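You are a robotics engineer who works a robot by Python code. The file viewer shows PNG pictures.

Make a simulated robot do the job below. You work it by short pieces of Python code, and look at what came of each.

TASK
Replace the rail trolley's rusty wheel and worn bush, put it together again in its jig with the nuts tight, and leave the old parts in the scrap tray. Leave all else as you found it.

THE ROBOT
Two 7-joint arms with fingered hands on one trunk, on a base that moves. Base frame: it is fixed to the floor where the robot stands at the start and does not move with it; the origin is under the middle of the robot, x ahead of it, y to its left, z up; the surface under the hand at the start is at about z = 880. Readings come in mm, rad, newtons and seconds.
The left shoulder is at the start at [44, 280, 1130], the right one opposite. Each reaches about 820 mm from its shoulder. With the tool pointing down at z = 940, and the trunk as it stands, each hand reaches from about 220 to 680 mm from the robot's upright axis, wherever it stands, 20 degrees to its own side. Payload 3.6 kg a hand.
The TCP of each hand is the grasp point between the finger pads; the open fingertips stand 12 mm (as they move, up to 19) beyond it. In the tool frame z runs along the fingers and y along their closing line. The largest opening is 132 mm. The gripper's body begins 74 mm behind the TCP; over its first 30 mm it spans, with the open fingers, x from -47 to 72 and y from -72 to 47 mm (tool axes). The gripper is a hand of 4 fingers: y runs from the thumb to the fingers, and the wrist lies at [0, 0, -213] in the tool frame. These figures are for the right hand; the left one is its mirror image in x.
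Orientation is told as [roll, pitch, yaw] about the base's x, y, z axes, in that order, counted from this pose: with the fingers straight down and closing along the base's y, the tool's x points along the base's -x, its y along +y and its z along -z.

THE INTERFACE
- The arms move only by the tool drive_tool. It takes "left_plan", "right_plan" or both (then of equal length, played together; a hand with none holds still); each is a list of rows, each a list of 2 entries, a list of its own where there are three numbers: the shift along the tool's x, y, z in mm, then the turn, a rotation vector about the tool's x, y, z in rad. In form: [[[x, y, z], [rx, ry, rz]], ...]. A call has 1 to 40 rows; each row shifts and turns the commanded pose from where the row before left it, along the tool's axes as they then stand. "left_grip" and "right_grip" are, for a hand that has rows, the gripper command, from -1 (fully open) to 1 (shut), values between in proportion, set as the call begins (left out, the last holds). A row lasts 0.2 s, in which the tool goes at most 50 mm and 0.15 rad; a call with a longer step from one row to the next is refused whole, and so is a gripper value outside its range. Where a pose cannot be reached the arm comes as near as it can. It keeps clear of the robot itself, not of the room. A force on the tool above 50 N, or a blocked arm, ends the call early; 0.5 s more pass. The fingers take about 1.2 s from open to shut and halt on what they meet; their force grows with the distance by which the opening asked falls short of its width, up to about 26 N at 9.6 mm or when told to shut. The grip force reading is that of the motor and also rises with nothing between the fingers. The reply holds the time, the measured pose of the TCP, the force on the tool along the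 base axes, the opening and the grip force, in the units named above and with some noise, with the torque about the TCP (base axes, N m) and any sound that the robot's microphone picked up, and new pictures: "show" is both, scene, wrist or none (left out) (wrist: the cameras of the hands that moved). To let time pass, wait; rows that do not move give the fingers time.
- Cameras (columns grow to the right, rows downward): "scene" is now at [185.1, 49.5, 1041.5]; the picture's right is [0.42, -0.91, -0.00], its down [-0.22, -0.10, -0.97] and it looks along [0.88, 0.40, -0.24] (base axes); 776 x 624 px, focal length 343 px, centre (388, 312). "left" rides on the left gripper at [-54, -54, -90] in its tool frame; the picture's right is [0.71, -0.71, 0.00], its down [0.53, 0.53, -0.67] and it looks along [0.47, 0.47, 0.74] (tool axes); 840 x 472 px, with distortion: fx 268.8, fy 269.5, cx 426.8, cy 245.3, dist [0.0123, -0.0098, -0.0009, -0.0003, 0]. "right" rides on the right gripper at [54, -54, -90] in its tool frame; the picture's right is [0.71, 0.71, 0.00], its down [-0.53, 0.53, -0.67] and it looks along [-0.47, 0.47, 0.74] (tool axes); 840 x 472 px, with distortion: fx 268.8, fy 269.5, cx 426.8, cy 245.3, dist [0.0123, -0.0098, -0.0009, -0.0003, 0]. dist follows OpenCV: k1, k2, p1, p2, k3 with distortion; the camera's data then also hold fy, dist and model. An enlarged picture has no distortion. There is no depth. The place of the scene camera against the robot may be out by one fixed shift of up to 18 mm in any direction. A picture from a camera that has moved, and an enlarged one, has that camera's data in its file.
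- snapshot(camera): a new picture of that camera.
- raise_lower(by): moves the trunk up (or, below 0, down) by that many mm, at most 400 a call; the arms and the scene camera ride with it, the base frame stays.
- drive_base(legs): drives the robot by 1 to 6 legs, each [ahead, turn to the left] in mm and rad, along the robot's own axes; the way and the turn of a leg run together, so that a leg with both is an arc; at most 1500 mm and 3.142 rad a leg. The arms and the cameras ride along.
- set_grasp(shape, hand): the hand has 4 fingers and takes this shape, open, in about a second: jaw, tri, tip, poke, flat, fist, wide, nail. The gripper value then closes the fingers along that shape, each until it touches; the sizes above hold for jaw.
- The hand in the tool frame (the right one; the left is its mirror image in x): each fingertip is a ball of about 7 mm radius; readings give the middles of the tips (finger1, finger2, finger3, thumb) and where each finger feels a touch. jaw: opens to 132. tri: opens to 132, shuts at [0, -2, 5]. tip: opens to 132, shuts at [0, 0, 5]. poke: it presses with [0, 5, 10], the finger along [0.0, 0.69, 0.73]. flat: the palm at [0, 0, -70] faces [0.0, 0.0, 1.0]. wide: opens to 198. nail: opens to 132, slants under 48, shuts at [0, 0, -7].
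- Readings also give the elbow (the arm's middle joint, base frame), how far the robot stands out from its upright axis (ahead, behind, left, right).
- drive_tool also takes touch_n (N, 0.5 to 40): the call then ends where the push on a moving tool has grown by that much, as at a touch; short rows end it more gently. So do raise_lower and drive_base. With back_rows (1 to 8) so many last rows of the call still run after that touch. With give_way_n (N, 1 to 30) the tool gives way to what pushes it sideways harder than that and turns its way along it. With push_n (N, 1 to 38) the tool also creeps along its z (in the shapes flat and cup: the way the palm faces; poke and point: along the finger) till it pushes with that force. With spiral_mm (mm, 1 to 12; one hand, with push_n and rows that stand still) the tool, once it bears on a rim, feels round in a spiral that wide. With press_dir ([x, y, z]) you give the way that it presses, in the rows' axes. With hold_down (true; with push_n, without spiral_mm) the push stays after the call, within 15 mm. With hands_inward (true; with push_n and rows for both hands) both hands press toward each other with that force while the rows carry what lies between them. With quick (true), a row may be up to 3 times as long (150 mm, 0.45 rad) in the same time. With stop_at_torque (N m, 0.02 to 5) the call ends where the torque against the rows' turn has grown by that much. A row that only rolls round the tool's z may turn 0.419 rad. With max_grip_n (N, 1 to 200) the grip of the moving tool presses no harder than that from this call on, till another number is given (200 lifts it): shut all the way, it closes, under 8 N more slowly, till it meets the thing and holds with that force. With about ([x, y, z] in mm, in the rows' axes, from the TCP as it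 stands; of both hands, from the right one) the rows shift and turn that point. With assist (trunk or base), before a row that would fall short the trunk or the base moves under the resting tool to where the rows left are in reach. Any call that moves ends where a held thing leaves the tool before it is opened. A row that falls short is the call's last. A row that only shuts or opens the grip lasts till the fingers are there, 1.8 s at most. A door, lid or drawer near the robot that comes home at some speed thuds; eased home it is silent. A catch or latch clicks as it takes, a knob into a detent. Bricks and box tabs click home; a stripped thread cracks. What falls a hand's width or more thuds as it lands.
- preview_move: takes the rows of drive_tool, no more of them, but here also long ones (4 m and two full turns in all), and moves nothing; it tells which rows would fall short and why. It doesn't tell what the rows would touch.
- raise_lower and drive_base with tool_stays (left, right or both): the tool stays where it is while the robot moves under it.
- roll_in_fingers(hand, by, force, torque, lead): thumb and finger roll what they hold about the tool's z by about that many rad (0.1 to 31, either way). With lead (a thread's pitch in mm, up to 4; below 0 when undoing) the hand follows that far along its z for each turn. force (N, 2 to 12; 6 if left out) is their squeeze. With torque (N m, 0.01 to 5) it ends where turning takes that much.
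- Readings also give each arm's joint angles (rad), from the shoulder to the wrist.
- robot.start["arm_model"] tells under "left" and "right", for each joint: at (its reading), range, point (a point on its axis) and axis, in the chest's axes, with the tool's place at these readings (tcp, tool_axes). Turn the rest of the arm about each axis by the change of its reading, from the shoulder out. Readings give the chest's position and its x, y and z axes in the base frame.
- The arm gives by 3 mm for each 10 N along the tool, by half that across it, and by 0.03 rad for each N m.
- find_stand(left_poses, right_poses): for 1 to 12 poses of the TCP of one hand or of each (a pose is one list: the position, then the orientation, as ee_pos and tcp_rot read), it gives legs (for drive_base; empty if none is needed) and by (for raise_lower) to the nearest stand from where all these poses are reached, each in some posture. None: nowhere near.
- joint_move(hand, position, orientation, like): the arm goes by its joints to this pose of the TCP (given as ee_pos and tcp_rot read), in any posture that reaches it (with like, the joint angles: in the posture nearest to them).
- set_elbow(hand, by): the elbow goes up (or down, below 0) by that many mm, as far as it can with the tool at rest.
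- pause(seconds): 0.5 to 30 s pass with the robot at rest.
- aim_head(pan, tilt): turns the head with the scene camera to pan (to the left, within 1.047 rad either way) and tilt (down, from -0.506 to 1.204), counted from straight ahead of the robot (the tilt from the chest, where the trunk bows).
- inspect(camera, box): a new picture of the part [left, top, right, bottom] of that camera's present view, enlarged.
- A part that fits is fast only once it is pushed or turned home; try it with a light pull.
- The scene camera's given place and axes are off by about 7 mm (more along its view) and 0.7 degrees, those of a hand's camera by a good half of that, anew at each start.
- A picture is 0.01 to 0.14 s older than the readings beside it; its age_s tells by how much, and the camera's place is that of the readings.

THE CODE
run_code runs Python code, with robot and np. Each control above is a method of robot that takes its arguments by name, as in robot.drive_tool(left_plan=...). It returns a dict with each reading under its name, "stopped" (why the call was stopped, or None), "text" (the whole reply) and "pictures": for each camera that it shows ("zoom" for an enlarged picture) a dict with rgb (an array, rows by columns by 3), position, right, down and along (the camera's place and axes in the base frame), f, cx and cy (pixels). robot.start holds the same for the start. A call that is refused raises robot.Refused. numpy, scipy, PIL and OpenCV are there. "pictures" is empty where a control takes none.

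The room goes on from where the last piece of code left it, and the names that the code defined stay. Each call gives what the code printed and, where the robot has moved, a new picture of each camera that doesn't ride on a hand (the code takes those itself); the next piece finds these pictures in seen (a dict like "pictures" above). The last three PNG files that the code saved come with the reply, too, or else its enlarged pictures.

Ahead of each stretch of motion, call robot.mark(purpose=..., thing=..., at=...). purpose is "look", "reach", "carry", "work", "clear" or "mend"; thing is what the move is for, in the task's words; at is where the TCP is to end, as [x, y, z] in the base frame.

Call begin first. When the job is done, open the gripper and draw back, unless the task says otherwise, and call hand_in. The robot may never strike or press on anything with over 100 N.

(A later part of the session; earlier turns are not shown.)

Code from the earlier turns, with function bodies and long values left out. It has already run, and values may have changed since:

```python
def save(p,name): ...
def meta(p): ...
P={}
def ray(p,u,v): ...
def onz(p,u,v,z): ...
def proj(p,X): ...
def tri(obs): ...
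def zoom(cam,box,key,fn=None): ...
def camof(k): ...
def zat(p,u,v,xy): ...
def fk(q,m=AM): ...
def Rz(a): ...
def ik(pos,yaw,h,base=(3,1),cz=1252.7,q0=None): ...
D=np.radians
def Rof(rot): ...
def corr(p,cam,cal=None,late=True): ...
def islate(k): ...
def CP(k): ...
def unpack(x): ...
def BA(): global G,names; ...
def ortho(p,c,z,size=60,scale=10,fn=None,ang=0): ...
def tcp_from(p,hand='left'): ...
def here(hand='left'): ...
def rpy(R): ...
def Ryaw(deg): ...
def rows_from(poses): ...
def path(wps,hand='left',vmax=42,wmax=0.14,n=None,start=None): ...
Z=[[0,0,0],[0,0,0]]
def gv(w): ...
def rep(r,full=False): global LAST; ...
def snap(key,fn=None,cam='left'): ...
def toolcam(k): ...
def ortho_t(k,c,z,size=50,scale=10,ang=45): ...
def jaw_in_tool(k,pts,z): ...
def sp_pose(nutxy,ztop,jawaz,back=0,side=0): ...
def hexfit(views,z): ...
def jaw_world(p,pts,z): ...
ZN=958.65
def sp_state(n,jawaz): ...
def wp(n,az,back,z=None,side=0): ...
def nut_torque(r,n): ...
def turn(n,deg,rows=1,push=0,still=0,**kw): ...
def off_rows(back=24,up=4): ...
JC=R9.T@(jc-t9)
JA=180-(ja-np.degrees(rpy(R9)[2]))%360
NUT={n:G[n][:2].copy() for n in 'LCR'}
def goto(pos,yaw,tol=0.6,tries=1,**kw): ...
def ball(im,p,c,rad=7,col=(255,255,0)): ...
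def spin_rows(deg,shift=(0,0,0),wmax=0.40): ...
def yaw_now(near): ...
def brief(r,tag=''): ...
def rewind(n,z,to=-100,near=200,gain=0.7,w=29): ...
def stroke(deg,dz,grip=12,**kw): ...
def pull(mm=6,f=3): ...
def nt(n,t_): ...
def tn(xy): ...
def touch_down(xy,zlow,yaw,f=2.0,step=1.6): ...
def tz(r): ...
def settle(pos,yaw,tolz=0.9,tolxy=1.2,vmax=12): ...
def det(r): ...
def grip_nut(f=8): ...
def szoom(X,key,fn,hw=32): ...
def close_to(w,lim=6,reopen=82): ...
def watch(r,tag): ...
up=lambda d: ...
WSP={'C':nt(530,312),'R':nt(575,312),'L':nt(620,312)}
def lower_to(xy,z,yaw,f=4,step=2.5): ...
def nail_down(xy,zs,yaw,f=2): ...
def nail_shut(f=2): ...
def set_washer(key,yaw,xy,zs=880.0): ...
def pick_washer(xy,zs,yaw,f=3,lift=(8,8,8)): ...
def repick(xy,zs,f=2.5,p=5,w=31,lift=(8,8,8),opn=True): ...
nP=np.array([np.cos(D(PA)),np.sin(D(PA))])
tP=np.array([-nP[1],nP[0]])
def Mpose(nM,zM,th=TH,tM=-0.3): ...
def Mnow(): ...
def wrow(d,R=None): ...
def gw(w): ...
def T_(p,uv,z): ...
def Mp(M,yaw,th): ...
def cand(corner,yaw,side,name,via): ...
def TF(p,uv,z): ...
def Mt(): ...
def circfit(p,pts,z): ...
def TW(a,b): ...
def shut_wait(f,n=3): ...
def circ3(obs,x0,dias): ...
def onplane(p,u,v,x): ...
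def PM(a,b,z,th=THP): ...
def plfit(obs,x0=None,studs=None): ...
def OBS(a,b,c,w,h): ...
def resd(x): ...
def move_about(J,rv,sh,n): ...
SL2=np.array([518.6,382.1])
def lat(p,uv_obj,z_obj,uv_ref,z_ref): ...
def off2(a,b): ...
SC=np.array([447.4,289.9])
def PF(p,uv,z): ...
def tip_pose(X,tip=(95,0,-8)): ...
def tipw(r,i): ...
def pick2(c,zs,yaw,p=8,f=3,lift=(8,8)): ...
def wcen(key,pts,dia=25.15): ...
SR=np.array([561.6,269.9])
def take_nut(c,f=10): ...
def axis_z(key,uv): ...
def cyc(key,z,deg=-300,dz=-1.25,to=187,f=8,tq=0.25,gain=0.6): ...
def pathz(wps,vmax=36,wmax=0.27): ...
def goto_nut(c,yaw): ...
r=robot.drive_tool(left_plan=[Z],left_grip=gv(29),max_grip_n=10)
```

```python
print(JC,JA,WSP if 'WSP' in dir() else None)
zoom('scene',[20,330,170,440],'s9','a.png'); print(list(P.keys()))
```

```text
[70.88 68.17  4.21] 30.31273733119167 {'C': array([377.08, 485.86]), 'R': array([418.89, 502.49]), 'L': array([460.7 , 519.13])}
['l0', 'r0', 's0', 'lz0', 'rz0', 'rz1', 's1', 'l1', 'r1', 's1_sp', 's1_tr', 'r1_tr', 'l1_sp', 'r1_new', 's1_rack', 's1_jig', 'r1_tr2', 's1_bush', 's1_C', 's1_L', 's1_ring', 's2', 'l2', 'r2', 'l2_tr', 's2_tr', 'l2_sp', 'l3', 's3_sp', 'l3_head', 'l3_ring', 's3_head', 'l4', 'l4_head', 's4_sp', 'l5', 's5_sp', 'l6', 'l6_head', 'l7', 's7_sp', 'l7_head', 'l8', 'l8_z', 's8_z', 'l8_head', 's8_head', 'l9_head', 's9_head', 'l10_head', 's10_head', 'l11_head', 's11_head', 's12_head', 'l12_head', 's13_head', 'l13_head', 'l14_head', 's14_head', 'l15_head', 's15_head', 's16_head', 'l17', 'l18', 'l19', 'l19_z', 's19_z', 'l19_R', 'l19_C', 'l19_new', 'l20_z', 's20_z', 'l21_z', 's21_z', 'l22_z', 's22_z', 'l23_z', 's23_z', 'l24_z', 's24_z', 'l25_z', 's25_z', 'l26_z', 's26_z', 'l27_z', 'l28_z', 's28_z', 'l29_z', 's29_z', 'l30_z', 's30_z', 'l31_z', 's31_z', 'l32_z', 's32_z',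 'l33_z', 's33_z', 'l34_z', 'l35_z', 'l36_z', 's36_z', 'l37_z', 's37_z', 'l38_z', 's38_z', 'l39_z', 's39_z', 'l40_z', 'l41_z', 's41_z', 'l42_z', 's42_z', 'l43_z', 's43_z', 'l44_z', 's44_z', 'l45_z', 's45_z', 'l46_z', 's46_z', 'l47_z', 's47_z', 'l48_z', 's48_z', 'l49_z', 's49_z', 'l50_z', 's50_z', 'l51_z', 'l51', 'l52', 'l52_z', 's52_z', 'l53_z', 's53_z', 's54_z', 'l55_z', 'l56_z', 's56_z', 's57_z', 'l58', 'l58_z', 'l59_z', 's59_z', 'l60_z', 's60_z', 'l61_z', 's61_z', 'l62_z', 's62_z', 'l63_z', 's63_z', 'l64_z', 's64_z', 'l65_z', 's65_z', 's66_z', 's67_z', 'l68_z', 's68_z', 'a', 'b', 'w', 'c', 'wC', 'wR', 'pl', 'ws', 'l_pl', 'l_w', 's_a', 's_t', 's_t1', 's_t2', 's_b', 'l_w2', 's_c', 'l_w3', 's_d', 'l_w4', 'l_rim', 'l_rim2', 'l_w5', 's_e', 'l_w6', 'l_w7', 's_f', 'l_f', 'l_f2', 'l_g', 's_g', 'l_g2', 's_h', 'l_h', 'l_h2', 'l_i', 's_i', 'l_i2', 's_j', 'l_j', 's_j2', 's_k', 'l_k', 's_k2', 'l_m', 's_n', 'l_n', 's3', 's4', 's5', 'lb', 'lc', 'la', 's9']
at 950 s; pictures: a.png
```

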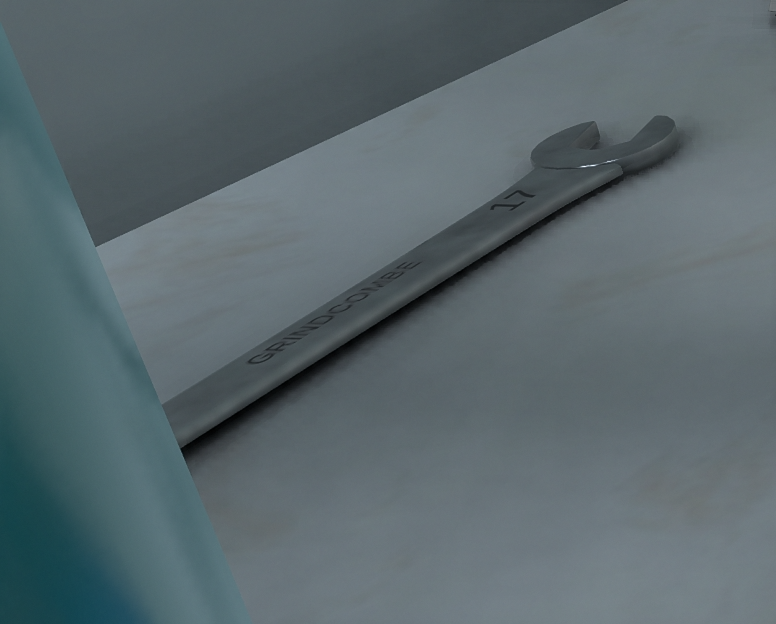

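```python
from PIL import Image
def sheet(keys,fn,w=560):
    ims=[Image.fromarray(np.asarray(P[k]['rgb']).astype('uint8')) for k in keys]; ims=[im.resize((w,int(im.height*w/im.width))) for im in ims]
    h=max(im.height for im in ims); S=Image.new('RGB',(2*w,h*((len(ims)+1)//2)))
    for i,im in enumerate(ims): S.paste(im,((i%2)*w,(i//2)*h))
    S.save(fn)
sheet(['l4','l6','l7','l8','l7_head','l8_head'],'a.png'); sheet(['s1_L','s1_C','s8_z','s9_head'],'b.png'); sheet(['l10_head','s10_head','l17','l18'],'c.png')
for k in ['l4','l5','l6','l7','l8','l9_head','l10_head','l12_head','l14_head','l17','l18']:
    t,R=tcp_from(P[k],'left'); print(k,t,np.degrees(rpy(R)).round(1))
print(ZN)
```

```text
l4 [508.87 310.58 958.34] [ 0.2 10.5 21.7]
l5 [508.87 310.58 958.34] [ 0.2 10.5 21.7]
l6 [303.06 635.04 892.66] [  -0.1   -0.1 -105.9]
l7 [302.35 635.8  917.17] [  -0.    -0.2 -105.9]
l8 [438.16 476.57 976.17] [ -0.1  -0.  171.3]
l9_head [435.4  474.2  963.14] [ -0.1  -0.  173.2]
l10_head [457.29 461.34 964.74] [ -0.2  -0.3 171.5]
l12_head [439.33 441.03 965.09] [  -0.5   -0.1 -172.5]
l14_head [364.63 381.41 964.16] [ -0.    0.2 173.1]
l17 [298.51 631.58 892.56] [  -0.1   -0.1 -105.6]
l18 [296.9  631.04 891.93] [   0.     0.  -105.7]
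958.65
at 950 s; pictures: a.png, b.png, c.png
```

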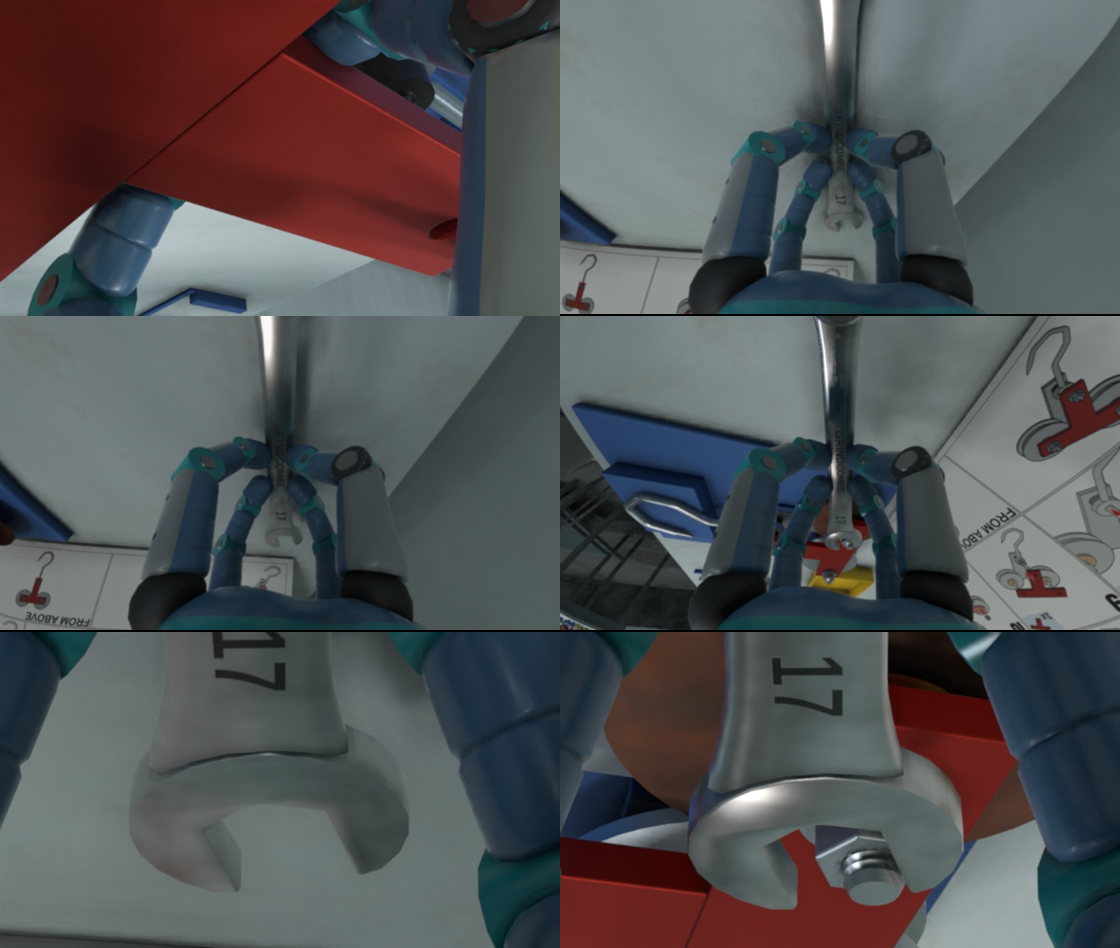

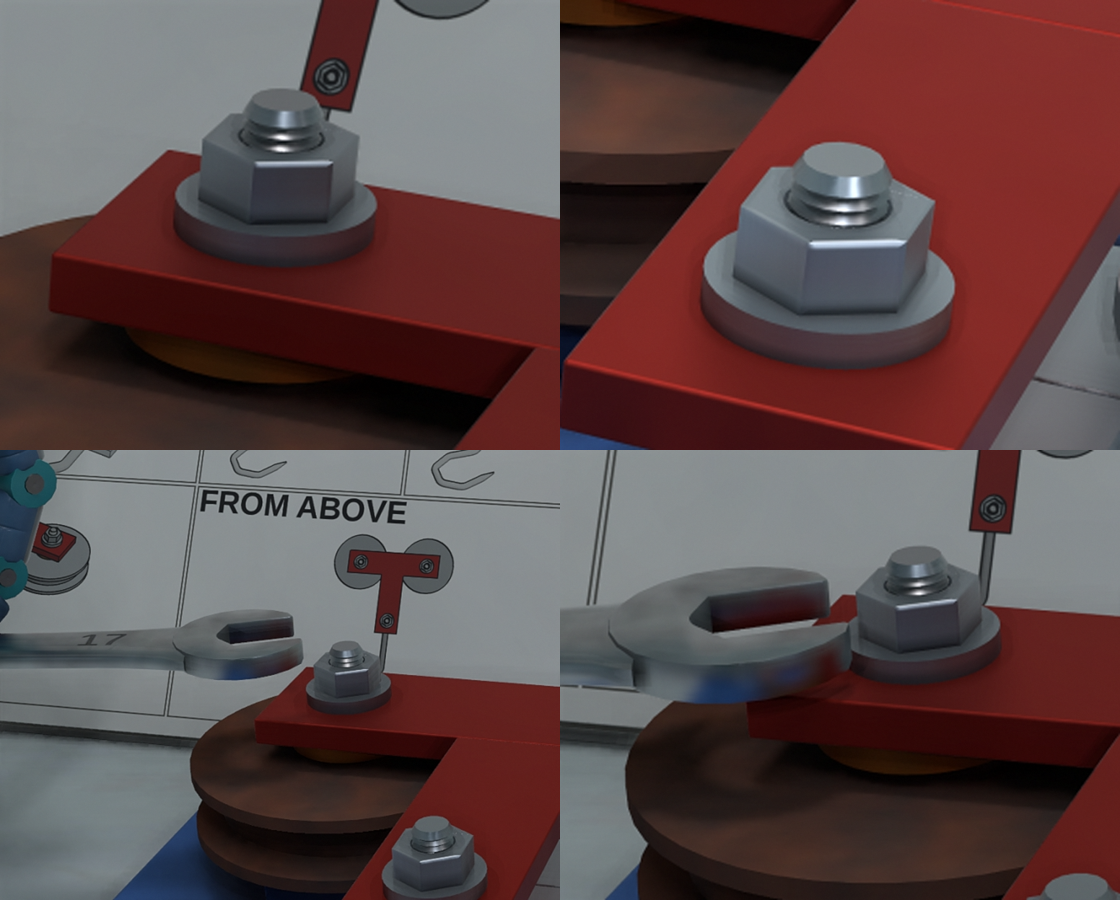

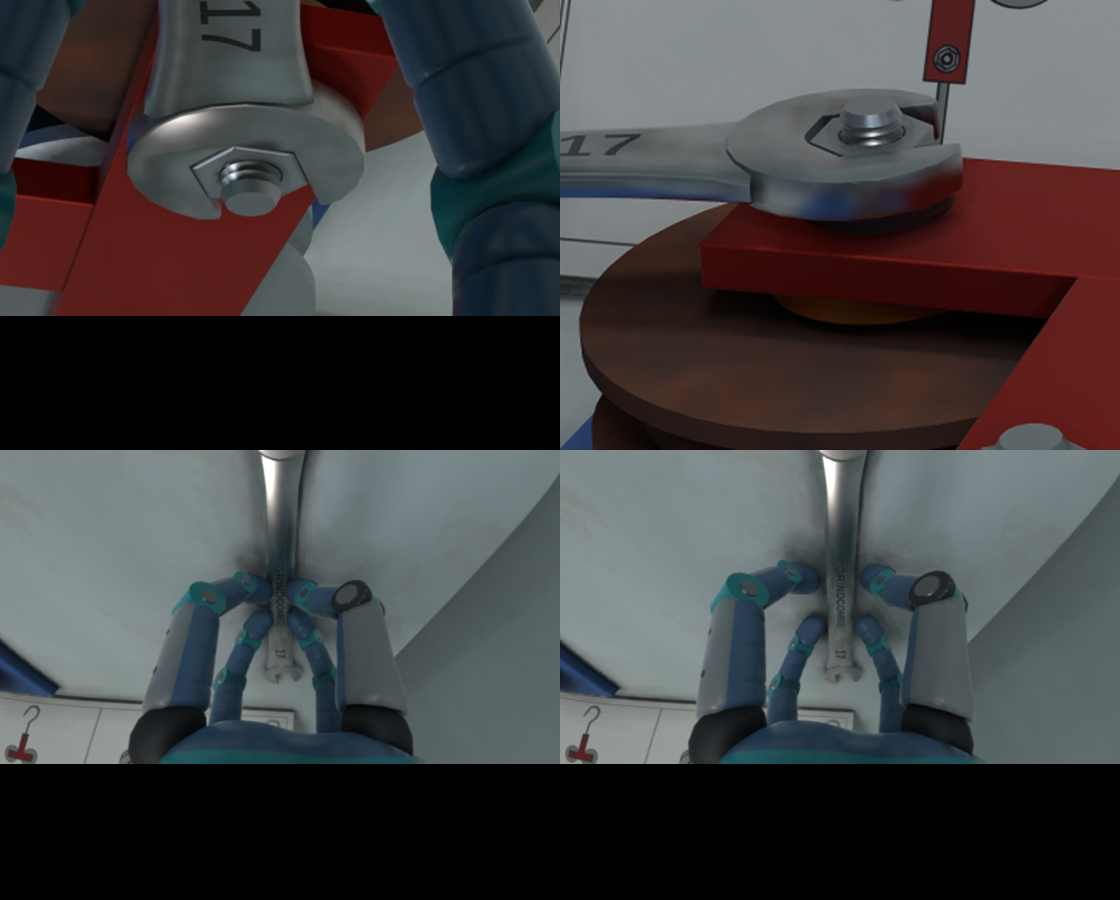

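```python
SPG=np.array([298.0,631.3]); t,R=here()
pl=path([([t[0],t[1],985],-134),([420,360,1000],-128),([310,610,975],-108),([*SPG,930],-105.7),([*SPG,893],-105.7)],vmax=38)
print(len(pl),robot.preview_move(left_plan=pl)['text'])
print(r['left_joint angles']); am=robot.start['arm_model']['left']; print([j['range'] for j in (am['joints'] if isinstance(am,dict) and 'joints' in am else am)] if True else '')
```

```text
15 left hand would fall short: row 6, 7, 8, 9, 10, 11, 12 (row 6: joint 7 at its end (1 is at the shoulder); short by 14.0 mm and 0.017 rad; another posture of the arm reaches the last pose; with assist the robot looks for a place from which the rows are in reach)
left fingertips at the last pose, as now bent (base frame): [[288.0, 611.0, 889.0], [314.0, 626.0, 888.0], [299.0, 653.0, 889.0], [272.0, 638.0, 889.0]]
[0.368, 1.592, -0.644, 2.224, -1.731, 1.306, -2.782]
Traceback (most recent call last):
  File "code265", line 4, in <module>
    print(r['left_joint angles']); am=robot.start['arm_model']['left']; print([j['range'] for j in (am['joints'] if isinstance(am,dict) and 'joints' in am else am)] if True else '')
                                                                               ~^^^^^^^^^
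TypeError: string indices must be integers, not 'str'
at 950 s; pictures: scene
```

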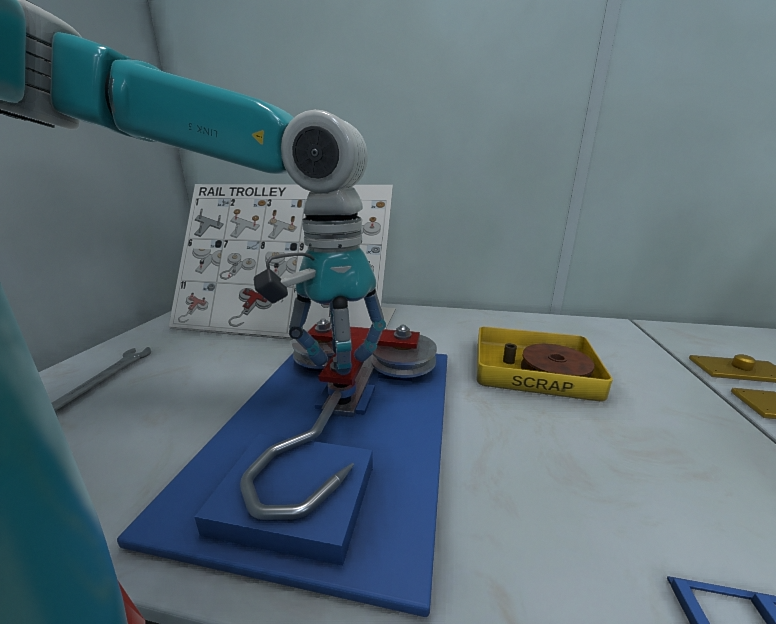

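```python
for ym in (-88,-95,-100):
    pl=path([([t[0],t[1],985],-131),([420,360,1000],-116),([320,590,975],ym),([*SPG,925],-103),([*SPG,905],-105.7),([*SPG,893],-105.7)],vmax=38)
    print(ym,len(pl),robot.preview_move(left_plan=pl)['text'][:330])
print(robot.start['arm_model']['left'].keys() if isinstance(robot.start['arm_model']['left'],dict) else '')
print(str(robot.start['arm_model']['left'])[:1500])
```

```text
-88 15 left hand would fall short: row 11, 12, 13, 14 (row 11: joint 1, 7 at its end (1 is at the shoulder); short by 10.0 mm and 0.0 rad; another posture of the arm reaches the last pose; with assist the robot looks for a place from which the rows are in reach)
left fingertips at the last pose, as now bent (base frame): [[287.0, 611.0
-95 15 left hand would fall short: row 10, 11, 12, 13, 14 (row 10: joint 1, 7 at its end (1 is at the shoulder); short by 9.0 mm and 0.0 rad; another posture of the arm reaches the last pose; with assist the robot looks for a place from which the rows are in reach)
left fingertips at the last pose, as now bent (base frame): [[288.0, 61
-100 15 left hand would fall short: row 10, 11, 12, 13, 14 (row 10: joint 1, 7 at its end (1 is at the shoulder); short by 36.0 mm and 0.017 rad; another posture of the arm reaches the last pose; with assist the robot looks for a place from which the rows are in reach)
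left fingertips at the last pose, as now bent (base frame): [[287.0,
dict_keys(['at', 'range', 'point', 'axis', 'slides', 'tcp', 'tool_axes'])
{'at': [0.89797, 1.62473, -0.16144, 2.16368, -1.05139, 2.01114, -0.61436], 'range': [[-1.15192, 2.96706], [-0.40143, 2.56563], [-2.56563, 2.56563], [0.03491, 2.51327], [-2.86234, 2.86234], [-2.00713, 2.00713], [-3.00197, 3.00197]], 'point': [[19.0, 214.5, 1.5], [34.8, 280.3, 8.7], [52.6, 371.2, 22.0], [115.7, 576.5, 71.4], [178.8, 528.0, 126.3], [277.5, 383.2, 213.7], [279.7, 383.2, 158.8]], 'axis': [[0.0002, -0.9553, -0.2956], [0.6227, -0.2312, 0.7476], [-0.1904, -0.9714, -0.1418], [0.649, -0.0162, -0.7606], [-0.5045, 0.7392, -0.4462], [0.8165, 0.5764, 0.0318], [-0.0388, 0.0, 0.9992]], 'slides': [False, False, False, False, False, False, False], 'tcp': [285.8, 383.2, 1.0], 'tool_axes': [[-0.9992, 0.0, -0.0388], [0.0, 1.0, 0.0], [0.0388, 0.0, -0.9992]]}
at 950 s; pictures: scene
```

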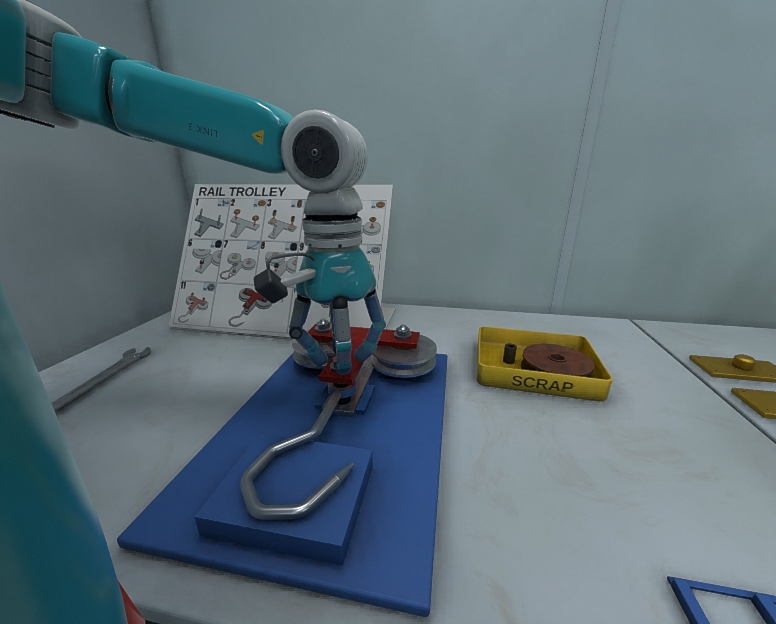

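```python
t,R=here(); YS=-15.7
robot.mark(purpose='reach',thing='spanner',at=[298,631,892])
pl=path([([t[0],t[1],985],-130),([420,360,1000],-102),([315,595,975],-36),([*SPG,935],YS-2),([*SPG,912],YS)],vmax=36,wmax=0.146)
print(len(pl),robot.preview_move(left_plan=pl)['text'][:200])
r=robot.drive_tool(left_plan=pl+[Z],left_grip=gv(44),max_grip_n=30); watch(r,'over')
snap('l2','a.png'); szoom([*SC,958],'s2','b.png',hw=24)
```

```text
17 every row is in reach
left fingertips at the last pose, as now bent (base frame): [[315.0, 626.0, 907.0], [299.0, 652.0, 908.0], [272.0, 638.0, 908.0], [288.0, 610.0, 907.0]]
over t 953.9 ee [294.3, 632.0, 912.6] cam [296.29 631.62 913.75] F [-0.2, 0.0, -0.4] mean None w 44.8 gf 0.0 
    tips [[-28.1, -0.5, 4.3], [0.2, 28.8, 4.8], [28.2, 0.6, 5.1], [-0.3, -28.8, 5.0]] touch None
at 954 s; pictures: scene, a.png, b.png
```

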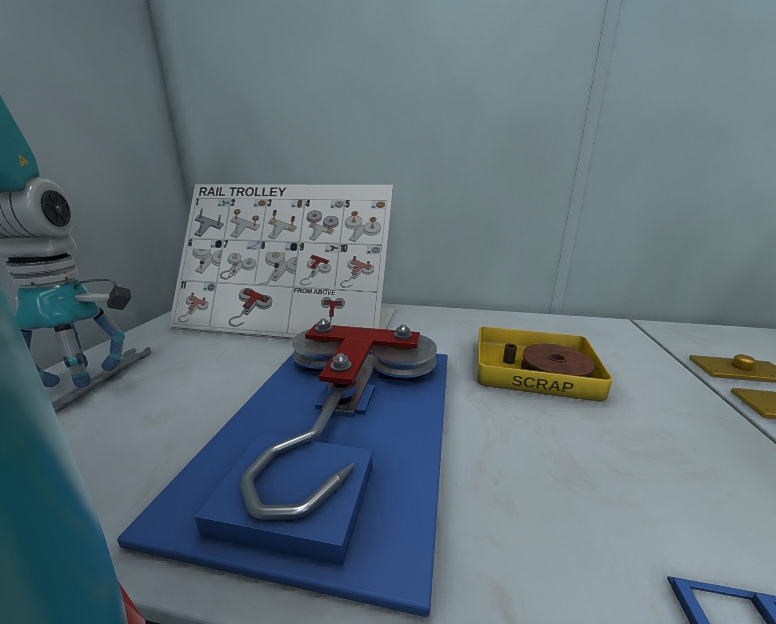

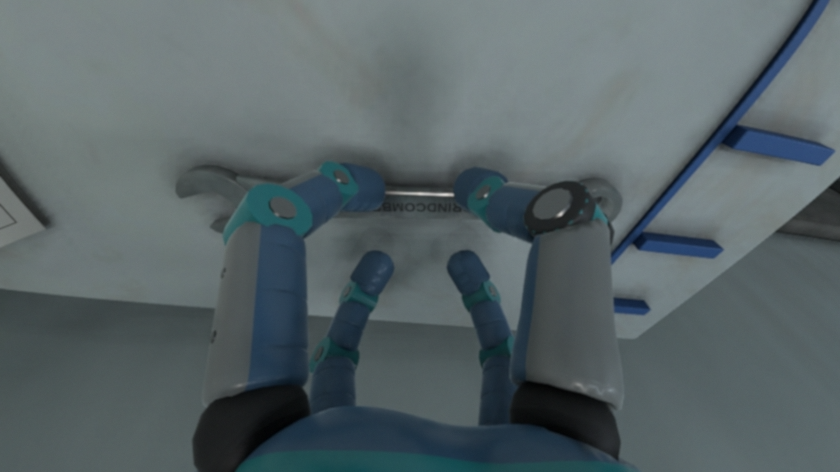

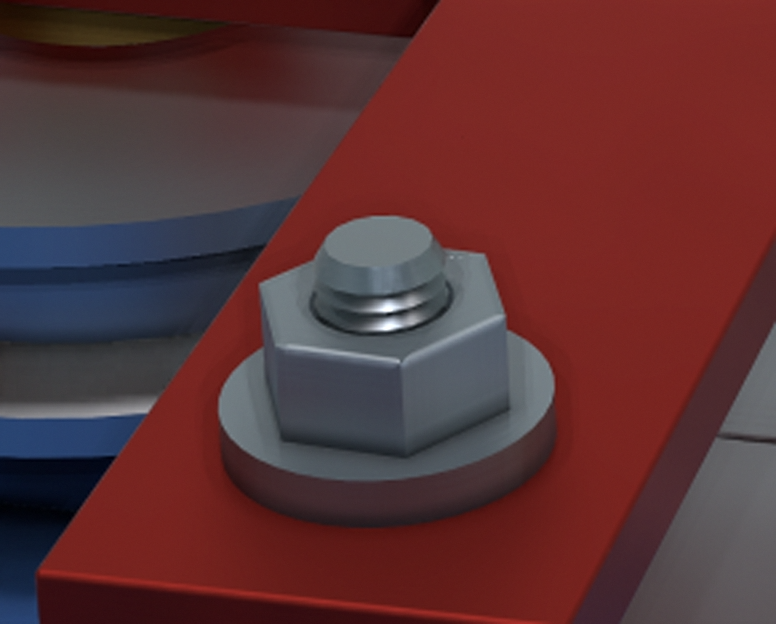

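```python
zoom('left',[370,165,480,235],'l3','a.png'); szoom([*SL2,958],'sL','b.png',hw=18); szoom([*SR,958],'sR','c.png',hw=18); P['sC']=P['s2']
```

```text
at 954 s; pictures: a.png, b.png, c.png
```

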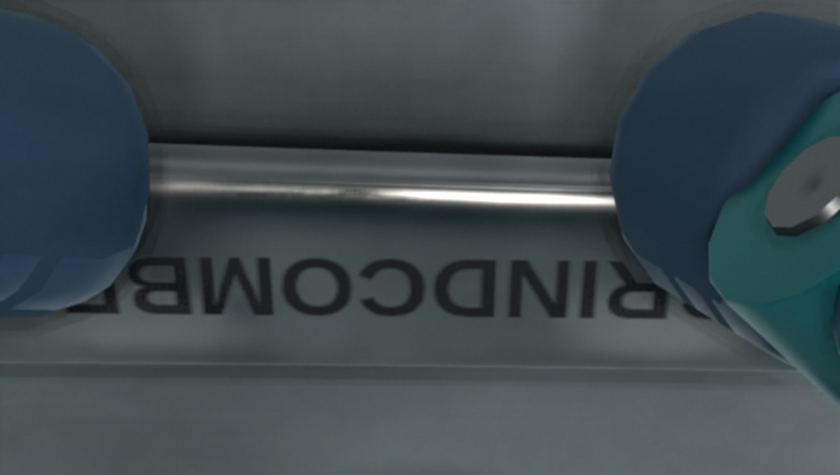

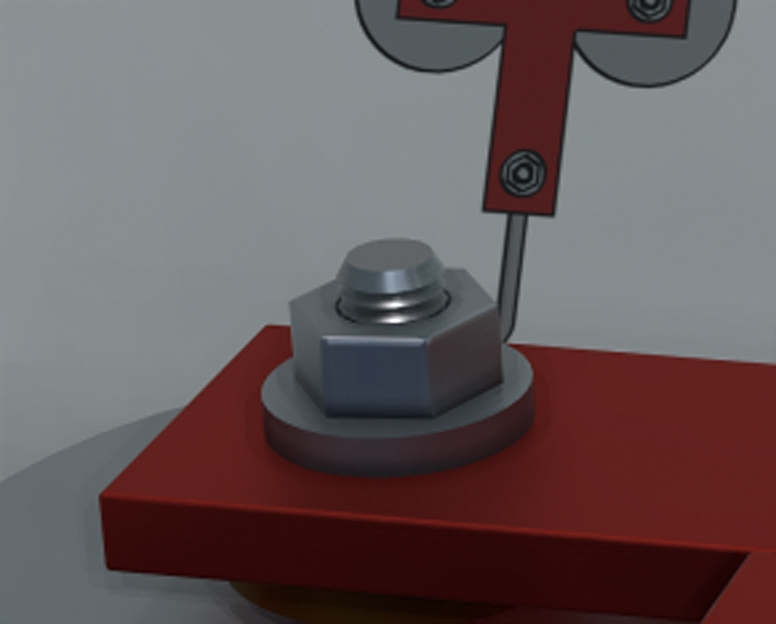

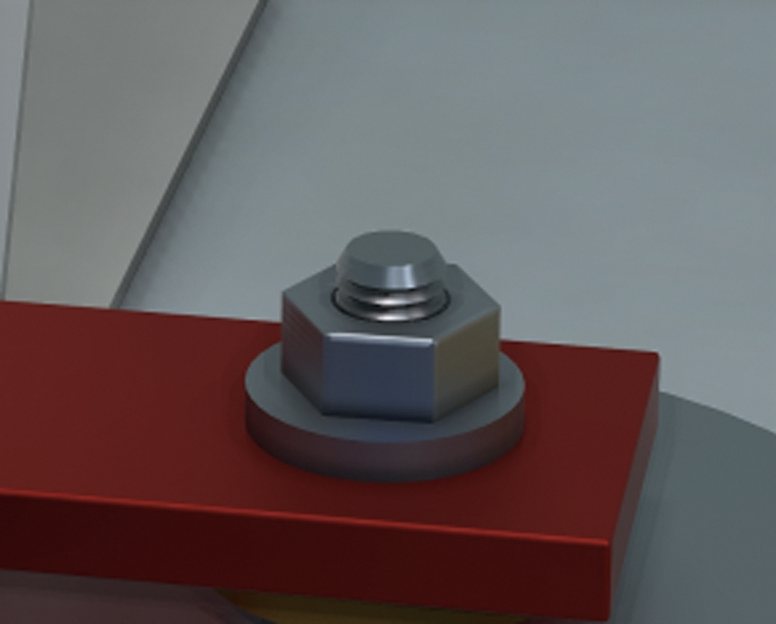

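```python
HX={}
for k,pts in dict(L=[(289,300),(323,338),(428,339),(499,305),(465,269)],R=[(282,292),(325,335),(435,340),(501,306),(457,264)],C=[(259,285),(277,346),(401,362),(506,316),(486,253)]).items():
    c,a,e=hexfit([(CP('s'+k),pts)],958.4); HX[k]=a; print(k,c,'corner az',round(a,1),'rms',round(e,2))
p=CP('l3'); A=onz(p,180,286,886.5); B=onz(p,600,290,886.5); d=(A-B)[:2]; d/=np.linalg.norm(d); print(A,B,np.degrees(np.arctan2(d[1],d[0])))
c=B[:2]+d*((SPG-B[:2])@d); print(c)
t,R=here(); e=np.r_[c,892]-t
r=robot.drive_tool(left_plan=[wrow([e[0]*0.5,e[1]*0.5,e[2]*0.3],R),wrow([e[0]*0.5,e[1]*0.5,e[2]*0.35],R),wrow([0,0,e[2]*0.17],R)])
r=robot.drive_tool(left_plan=[wrow([0,0,e[2]*0.12],R),Z,Z],push_n=3); watch(r,'press')
r=robot.drive_tool(left_plan=[Z],left_grip=1,max_grip_n=26); watch(r,'shut')
snap('l2','a.png')
```

```text
L [519.67 382.86] corner az 59.4 rms 0.14
R [563.54 271.1 ] corner az 53.4 rms 0.13
C [448.4  291.08] corner az 48.0 rms 0.12
[308.91 641.29 886.5 ] [281.07 626.18 886.5 ] 28.49259047828544
[296.3  634.44]
press t 955.9 ee [292.9, 633.9, 891.6] cam [294.17 633.41 892.29] F [0.2, -0.4, 4.1] mean [0.89, 0.14, 3.96] w 45.0 gf 0.1 
    tips [[-28.1, -0.5, 4.3], [0.2, 28.2, 4.0], [28.2, 0.6, 5.1], [-0.3, -28.8, 5.0]] touch [[-27.4, -1.0, 11.3], None, [27.4, -1.7, 12.7], [-2.6, -31.6, 12.4]]
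shut t 956.6 ee [293.8, 634.0, 892.5] cam [292.38 633.26 892.28] F [0.2, -0.4, 4.0] mean [0.76, -0.32, 4.09] w 33.1 gf 0.0 
    tips [[-24.7, -0.4, 4.5], [0.8, 23.1, 4.9], [23.6, 0.3, 4.7], [-0.3, -22.1, 4.2]] touch [[-23.0, 0.9, 12.1], None, None, [-0.9, -22.6, 11.6]]
at 957 s; pictures: scene, a.png
```

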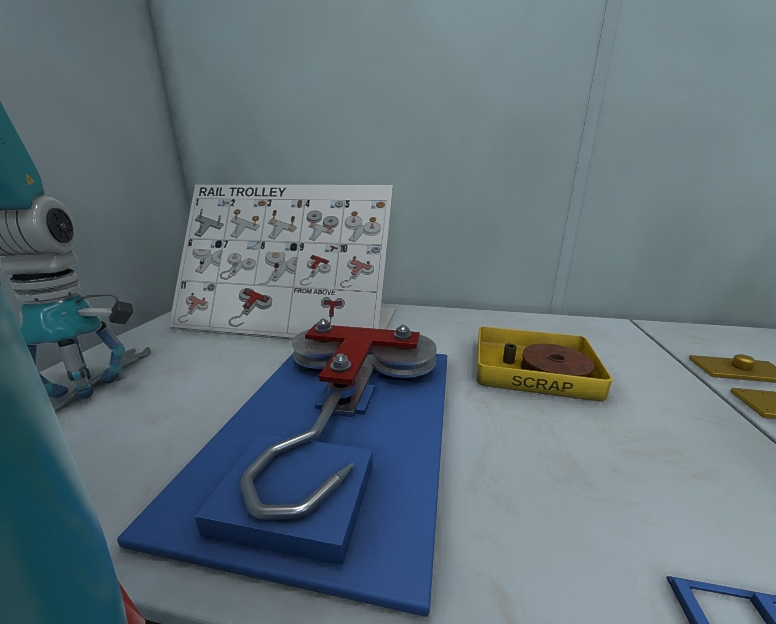

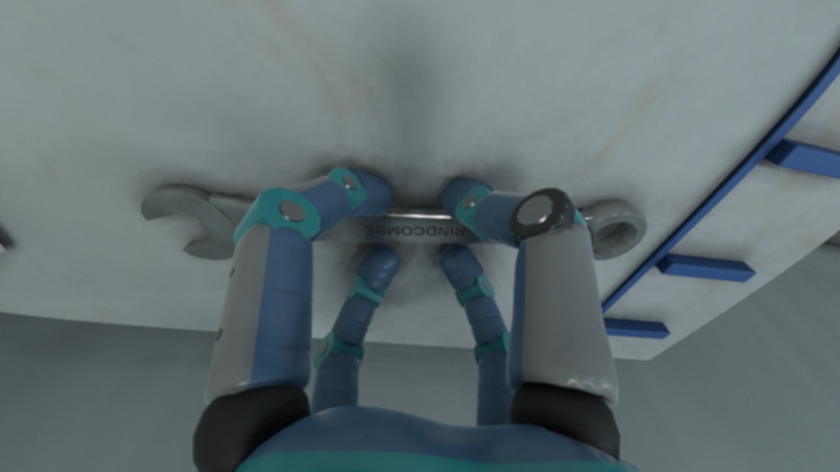

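```python
for k in range(3):
    r=robot.drive_tool(left_plan=[Z]*2,left_grip=1); watch(r,'wait')
    if r['left_finger_force']>15: break
SPAT=here(); snap('l2','a.png')
```

```text
wait t 957.5 ee [292.8, 634.3, 893.2] cam [293.3  635.13 893.62] F [-0.2, -0.6, 6.1] mean [-0.14, -0.9, 5.04] w 24.7 gf 25.1 
    tips [[-17.5, 0.5, 3.9], [-0.5, 15.3, 4.0], [15.0, 0.1, 3.4], [0.6, -14.9, 2.7]] touch [[-17.1, 3.3, 9.3], [-3.3, 13.8, 8.6], [13.4, -2.7, 8.5], [1.9, -15.5, 8.3]]
at 958 s; pictures: scene, a.png
```

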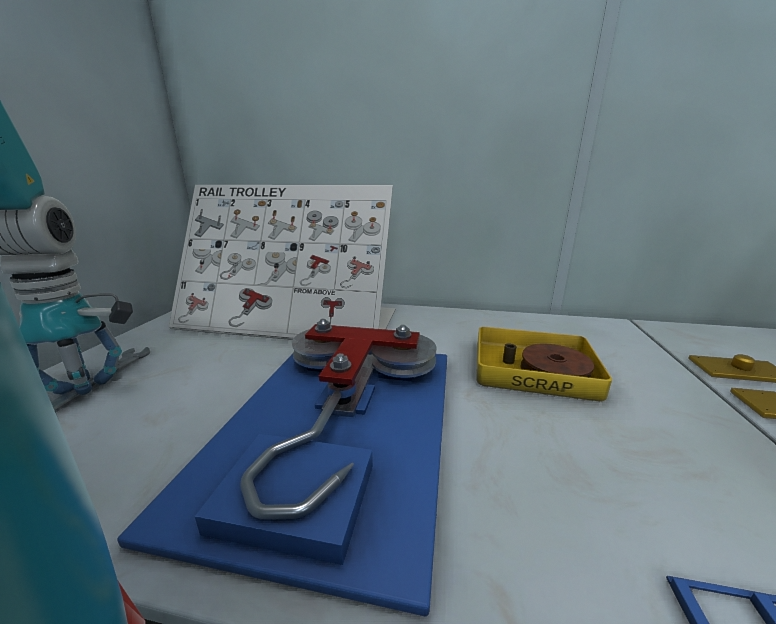

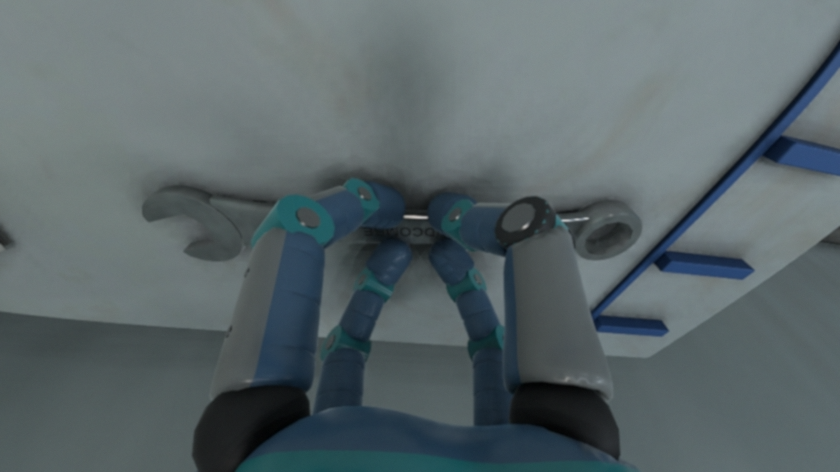

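```python
robot.mark(purpose='carry',thing='spanner',at=[440,470,975])
r=robot.drive_tool(left_plan=[up(4),up(8),up(8),up(6)]); watch(r,'lift')
snap('l2','a.png'); zoom('left',[125,170,265,280],'l3','b.png'); zoom('scene',[40,290,180,400],'s2','c.png')
```

```text
lift t 958.9 ee [293.6, 634.3, 917.7] cam [293.38 634.32 916.84] F [0.8, -0.3, -0.7] mean None w 24.6 gf 26.0 
    tips [[-17.5, 0.5, 3.9], [-0.5, 15.3, 4.0], [15.0, 0.1, 3.4], [0.6, -14.9, 2.7]] touch [[-17.5, 3.5, 8.4], [-2.9, 14.4, 9.5], [14.2, -3.0, 7.9], [2.8, -15.7, 8.0]]
at 959 s; pictures: scene, a.png, b.png, c.png
```

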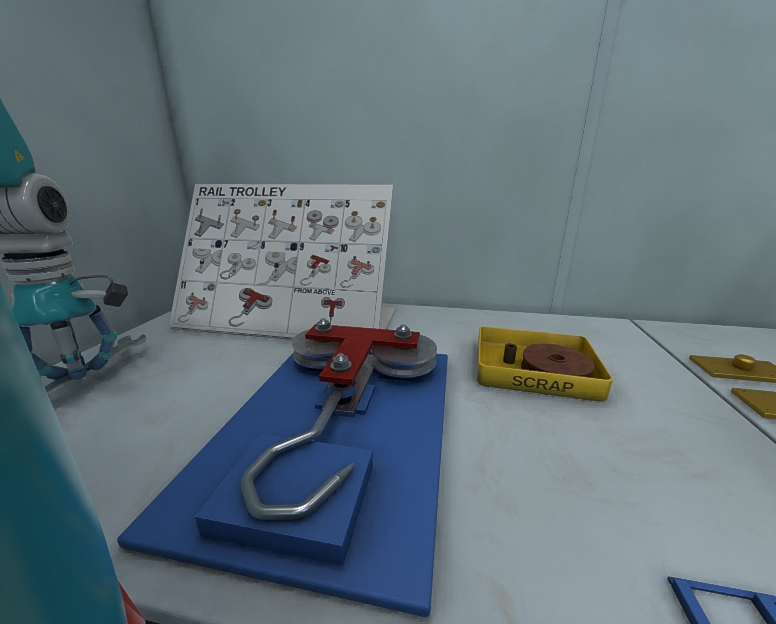

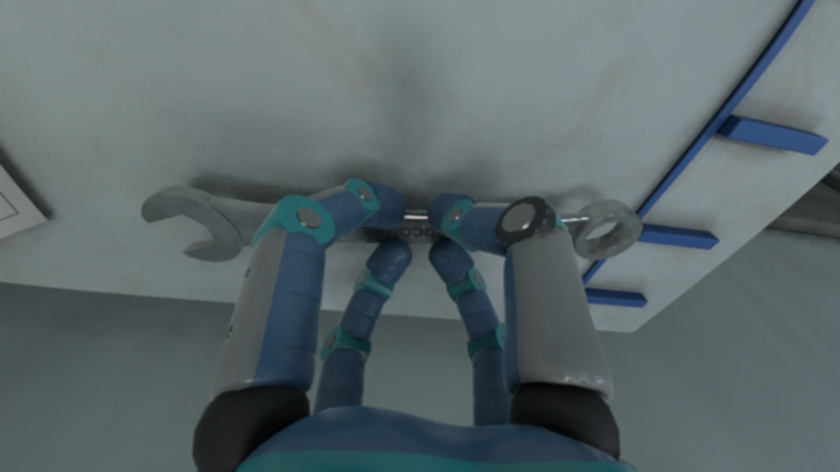

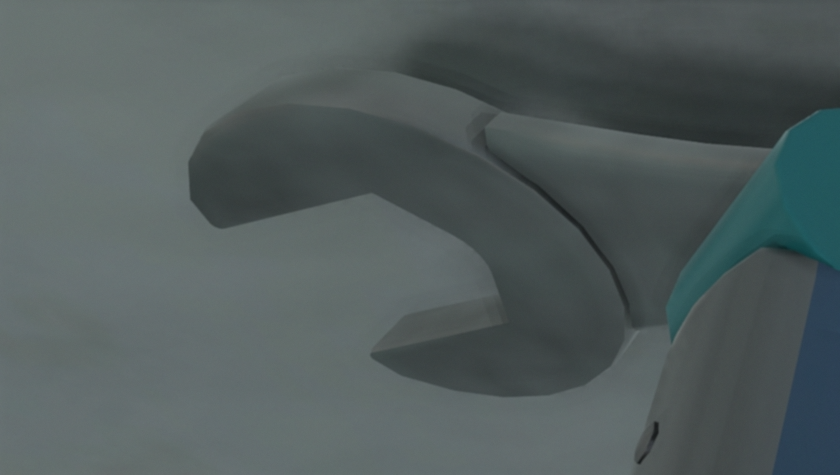

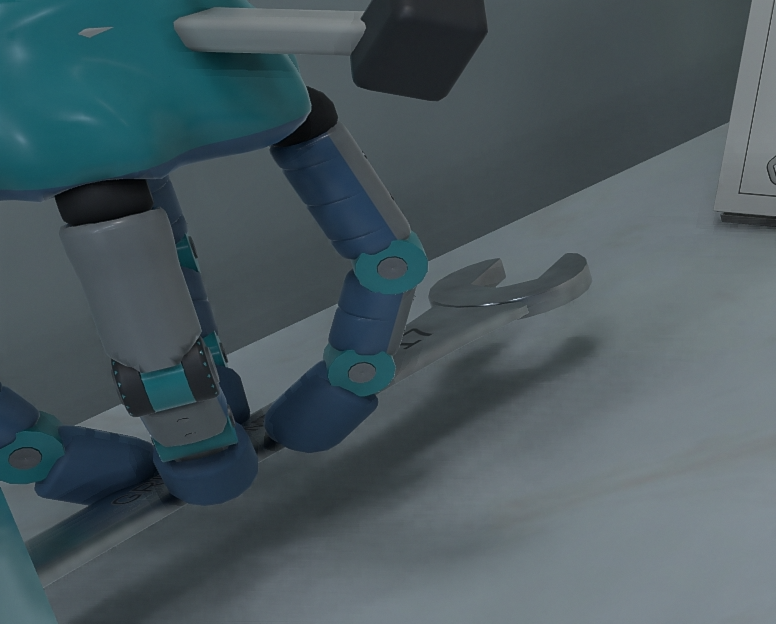

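```python
p=CP('l3'); s=CP('s2'); t,R=here()
pts=[(372,193),(506,322),(222,229),(371,354)]
print('tri far tip',tri([(p,371,354),(s,500,258)]),'near tip',tri([(p,222,229),(s,569,253)]))
for z in (911,912,913):
    c,az=jaw_world(p,pts,z); print(z,(R.T@(c-t)).round(2),az)
c,az=jaw_world(p,pts,t[2]-4.8); JC0,JA0=JC.copy(),JA
JC=R.T@(c-t); dv=R.T@np.array([np.cos(D(az)),np.sin(D(az)),0]); JA=np.degrees(np.arctan2(dv[1],dv[0])); print(JC,JA,np.linalg.norm(JC[:2]),np.linalg.norm(JC0[:2]))
for k in 'LRC':
    for m in range(-3,4):
        az=HX[k]+60*m; tp,yw=sp_pose(NUT[k],ZN,az); h=tp[:2]-NUT[k]; print(k,'jaw az',round(az),'yaw',round(yw),'handle phi',round(np.degrees(np.arctan2(h@tP,h@nP))),tp.round())
```

```text
tri far tip (array([386.77, 704.34, 908.72]), [0.2, 0.2]) near tip (array([400.32, 692.26, 907.8 ]), [0.5, 0.5])
gap 17.609510232658497 17.98107156453735 len 17.917683737078665
911 [-71.95  72.67   5.16] 44.10050266450045
gap 17.420618638507204 17.788194350605735 len 17.72548646413467
912 [-71.77  71.34   4.16] 44.10050266450058
gap 17.23172704435591 17.595317136674122 len 17.533289191190633
913 [-71.58  70.01   3.16] 44.100502664500326
gap 17.41337348365954 17.780796322716782 len 17.71811451616629
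[-71.76  71.29   4.12] 120.54545397495832 101.15277753105909 98.34255923381613
L jaw az -121 yaw -180 handle phi 23 [590. 453. 963.]
L jaw az -61 yaw -120 handle phi 83 [493. 480. 963.]
L jaw az -1 yaw -60 handle phi 143 [421. 409. 963.]
L jaw az 59 yaw 0 handle phi -157 [447. 311. 963.]
L jaw az 119 yaw 60 handle phi -97 [545. 284. 963.]
L jaw az 179 yaw 120 handle phi -37 [616. 355. 963.]
L jaw az 239 yaw 180 handle phi 23 [590. 453. 963.]
R jaw az -127 yaw -186 handle phi 17 [641. 334. 963.]
R jaw az -67 yaw -126 handle phi 77 [547. 370. 963.]
R jaw az -7 yaw -66 handle phi 137 [468. 307. 963.]
R jaw az 53 yaw -6 handle phi -163 [483. 207. 963.]
R jaw az 113 yaw 54 handle phi -103 [577. 170. 963.]
R jaw az 173 yaw 114 handle phi -43 [656. 234. 963.]
R jaw az 233 yaw 174 handle phi 17 [641. 334. 963.]
C jaw az -132 yaw -191 handle phi 12 [532. 346. 963.]
C jaw az -72 yaw -131 handle phi 72 [441. 391. 963.]
C jaw az -12 yaw -71 handle phi 132 [357. 336. 963.]
C jaw az 48 yaw -11 handle phi -168 [363. 235. 963.]
C jaw az 108 yaw 49 handle phi -108 [453. 189. 963.]
C jaw az 168 yaw 109 handle phi -48 [538. 245. 963.]
C jaw az 228 yaw 169 handle phi 12 [532. 346. 963.]
at 959 s; pictures: none, as the robot has not moved
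```

```python
NUT['L']=np.array([518.8,382.2]); azL=HX['L']-60
tp,yw=sp_pose(NUT['L'],ZN+5,azL,back=30); print(tp,yw)
robot.mark(purpose='carry',thing='spanner',at=tp.round(0).tolist())
pl=path([([300,610,955],-20),([345,490,982],-48),(tp+[-4,4,6],yw+1),(tp,yw)],vmax=28,wmax=0.1)
print(len(pl),robot.preview_move(left_plan=pl)['text'][:200])
r=robot.drive_tool(left_plan=pl+[Z]); watch(r,'near'); sp_state('L',azL)
zoom('left',[95,150,265,290],'l3','a.png'); szoom([508,382,958],'s2','b.png',hw=34)
```

```text
[391.19 409.04 967.77] -60.02374897138799
13 every row is in reach
left fingertips at the last pose, as now bent (base frame): [[400.0, 393.0, 964.0], [404.0, 416.0, 964.0], [383.0, 422.0, 964.0], [378.0, 401.0, 965.0]]
near t 961.7 ee [390.7, 408.5, 968.8] cam [392.32 408.29 967.73] F [-0.6, 0.4, -1.7] mean None w 24.6 gf 26.6 
    tips [[-17.2, -0.2, 4.2], [-0.5, 15.3, 4.0], [15.0, 0.1, 3.4], [0.6, -14.9, 2.7]] touch [[-17.1, 3.3, 9.0], [-3.8, 13.5, 9.4], [15.2, -3.3, 8.5], [3.2, -15.3, 8.3]]
   jaw back 28.83 side -0.60 ztop 963.74 az -0.49
at 962 s; pictures: scene, a.png, b.png
```

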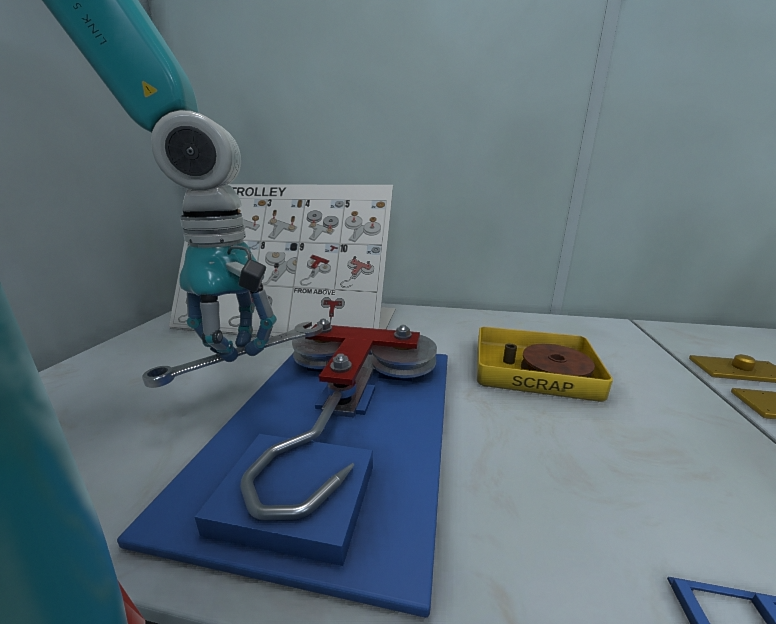

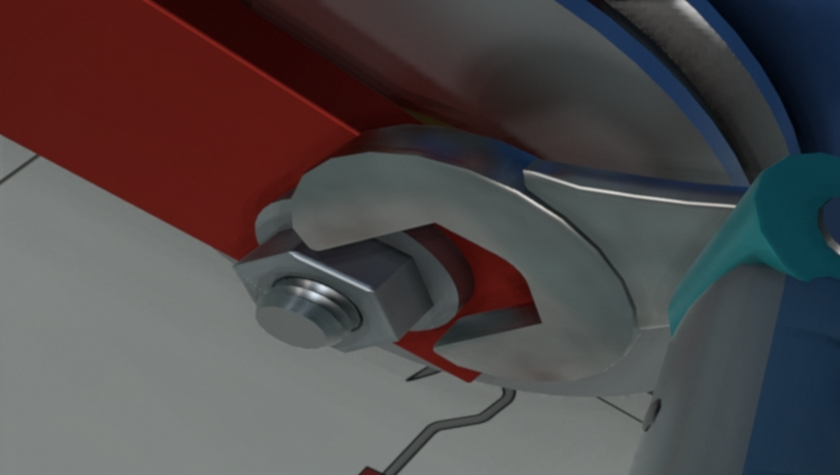

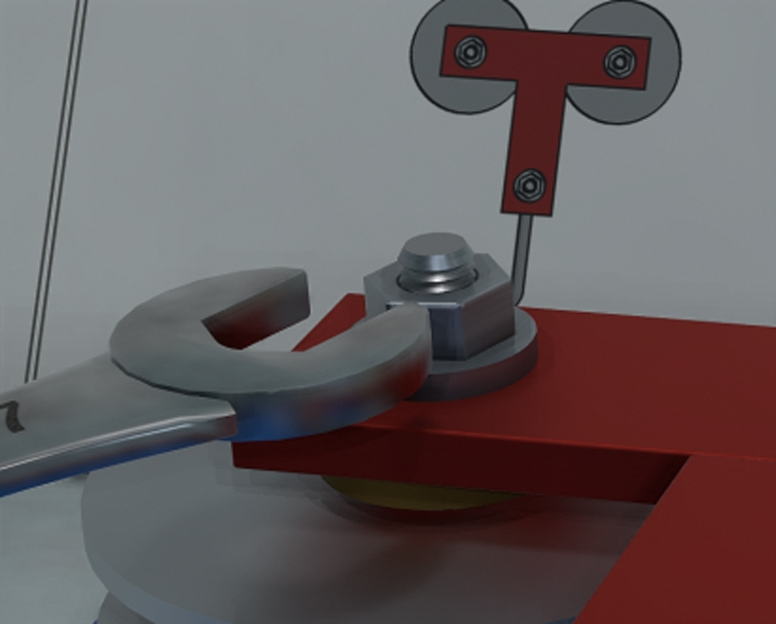

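```python
p=CP('l3'); s=CP('s2'); t,R=here()
ST,e=tri([(p,293,326),(s,436,245)]); print('stud top',ST,e)
for nm,a,b in [('far root',(541,322),(203,322)),('far tip',(434,347),(305,271)),('near tip',(314,251),(397,307))]:
    X,e=tri([(p,*a),(s,*b)]); print(nm,X,e,'dz to stud top',round(X[2]-ST[2],1))
pts=[(436,223),(541,322),(314,251),(434,347)]
for z in (961,962,963,964):
    c,az=jaw_world(p,pts,z); print(z,c,az,(R.T@(c-t)).round(1))
print('nut',hexfit([(p,[(234,265),(291,251),(373,291),(396,340),(344,351)])],958.5),onz(p,293,326,963.7))
```

```text
stud top [519.66 382.98 963.06] [0.0, 0.0]
far root [486.15 391.25 962.9 ] [0.2, 0.2] dz to stud top -0.2
far tip [503.94 391.09 963.29] [0.1, 0.1] dz to stud top 0.2
near tip [501.91 372.88 964.06] [0.8, 0.8] dz to stud top 1.0
gap 17.63962416956339 18.163311661912232 len 18.823456601534566
961 [493.66 383.58 961.  ] -0.6568716506645751 [-72.1  75.3   6.9]
gap 17.453563751086588 17.971727457155197 len 18.624909275424137
962 [492.41 383.06 962.  ] -0.6568716506645299 [-72.   74.    5.9]
gap 17.267503332609845 17.78014325239816 len 18.426361949313716
963 [491.16 382.55 963.  ] -0.6568716506646605 [-71.8  72.7   4.9]
gap 17.081442914133103 17.588559047641066 len 18.22781462320323
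964 [489.91 382.04 964.  ] -0.6568716506646174 [-71.6  71.3   3.9]
nut (array([519.58, 382.89]), np.float64(58.5345018488881), np.float64(0.13296403200699813)) [518.62 382.65 963.7 ]
at 962 s; pictures: none, as the robot has not moved
```

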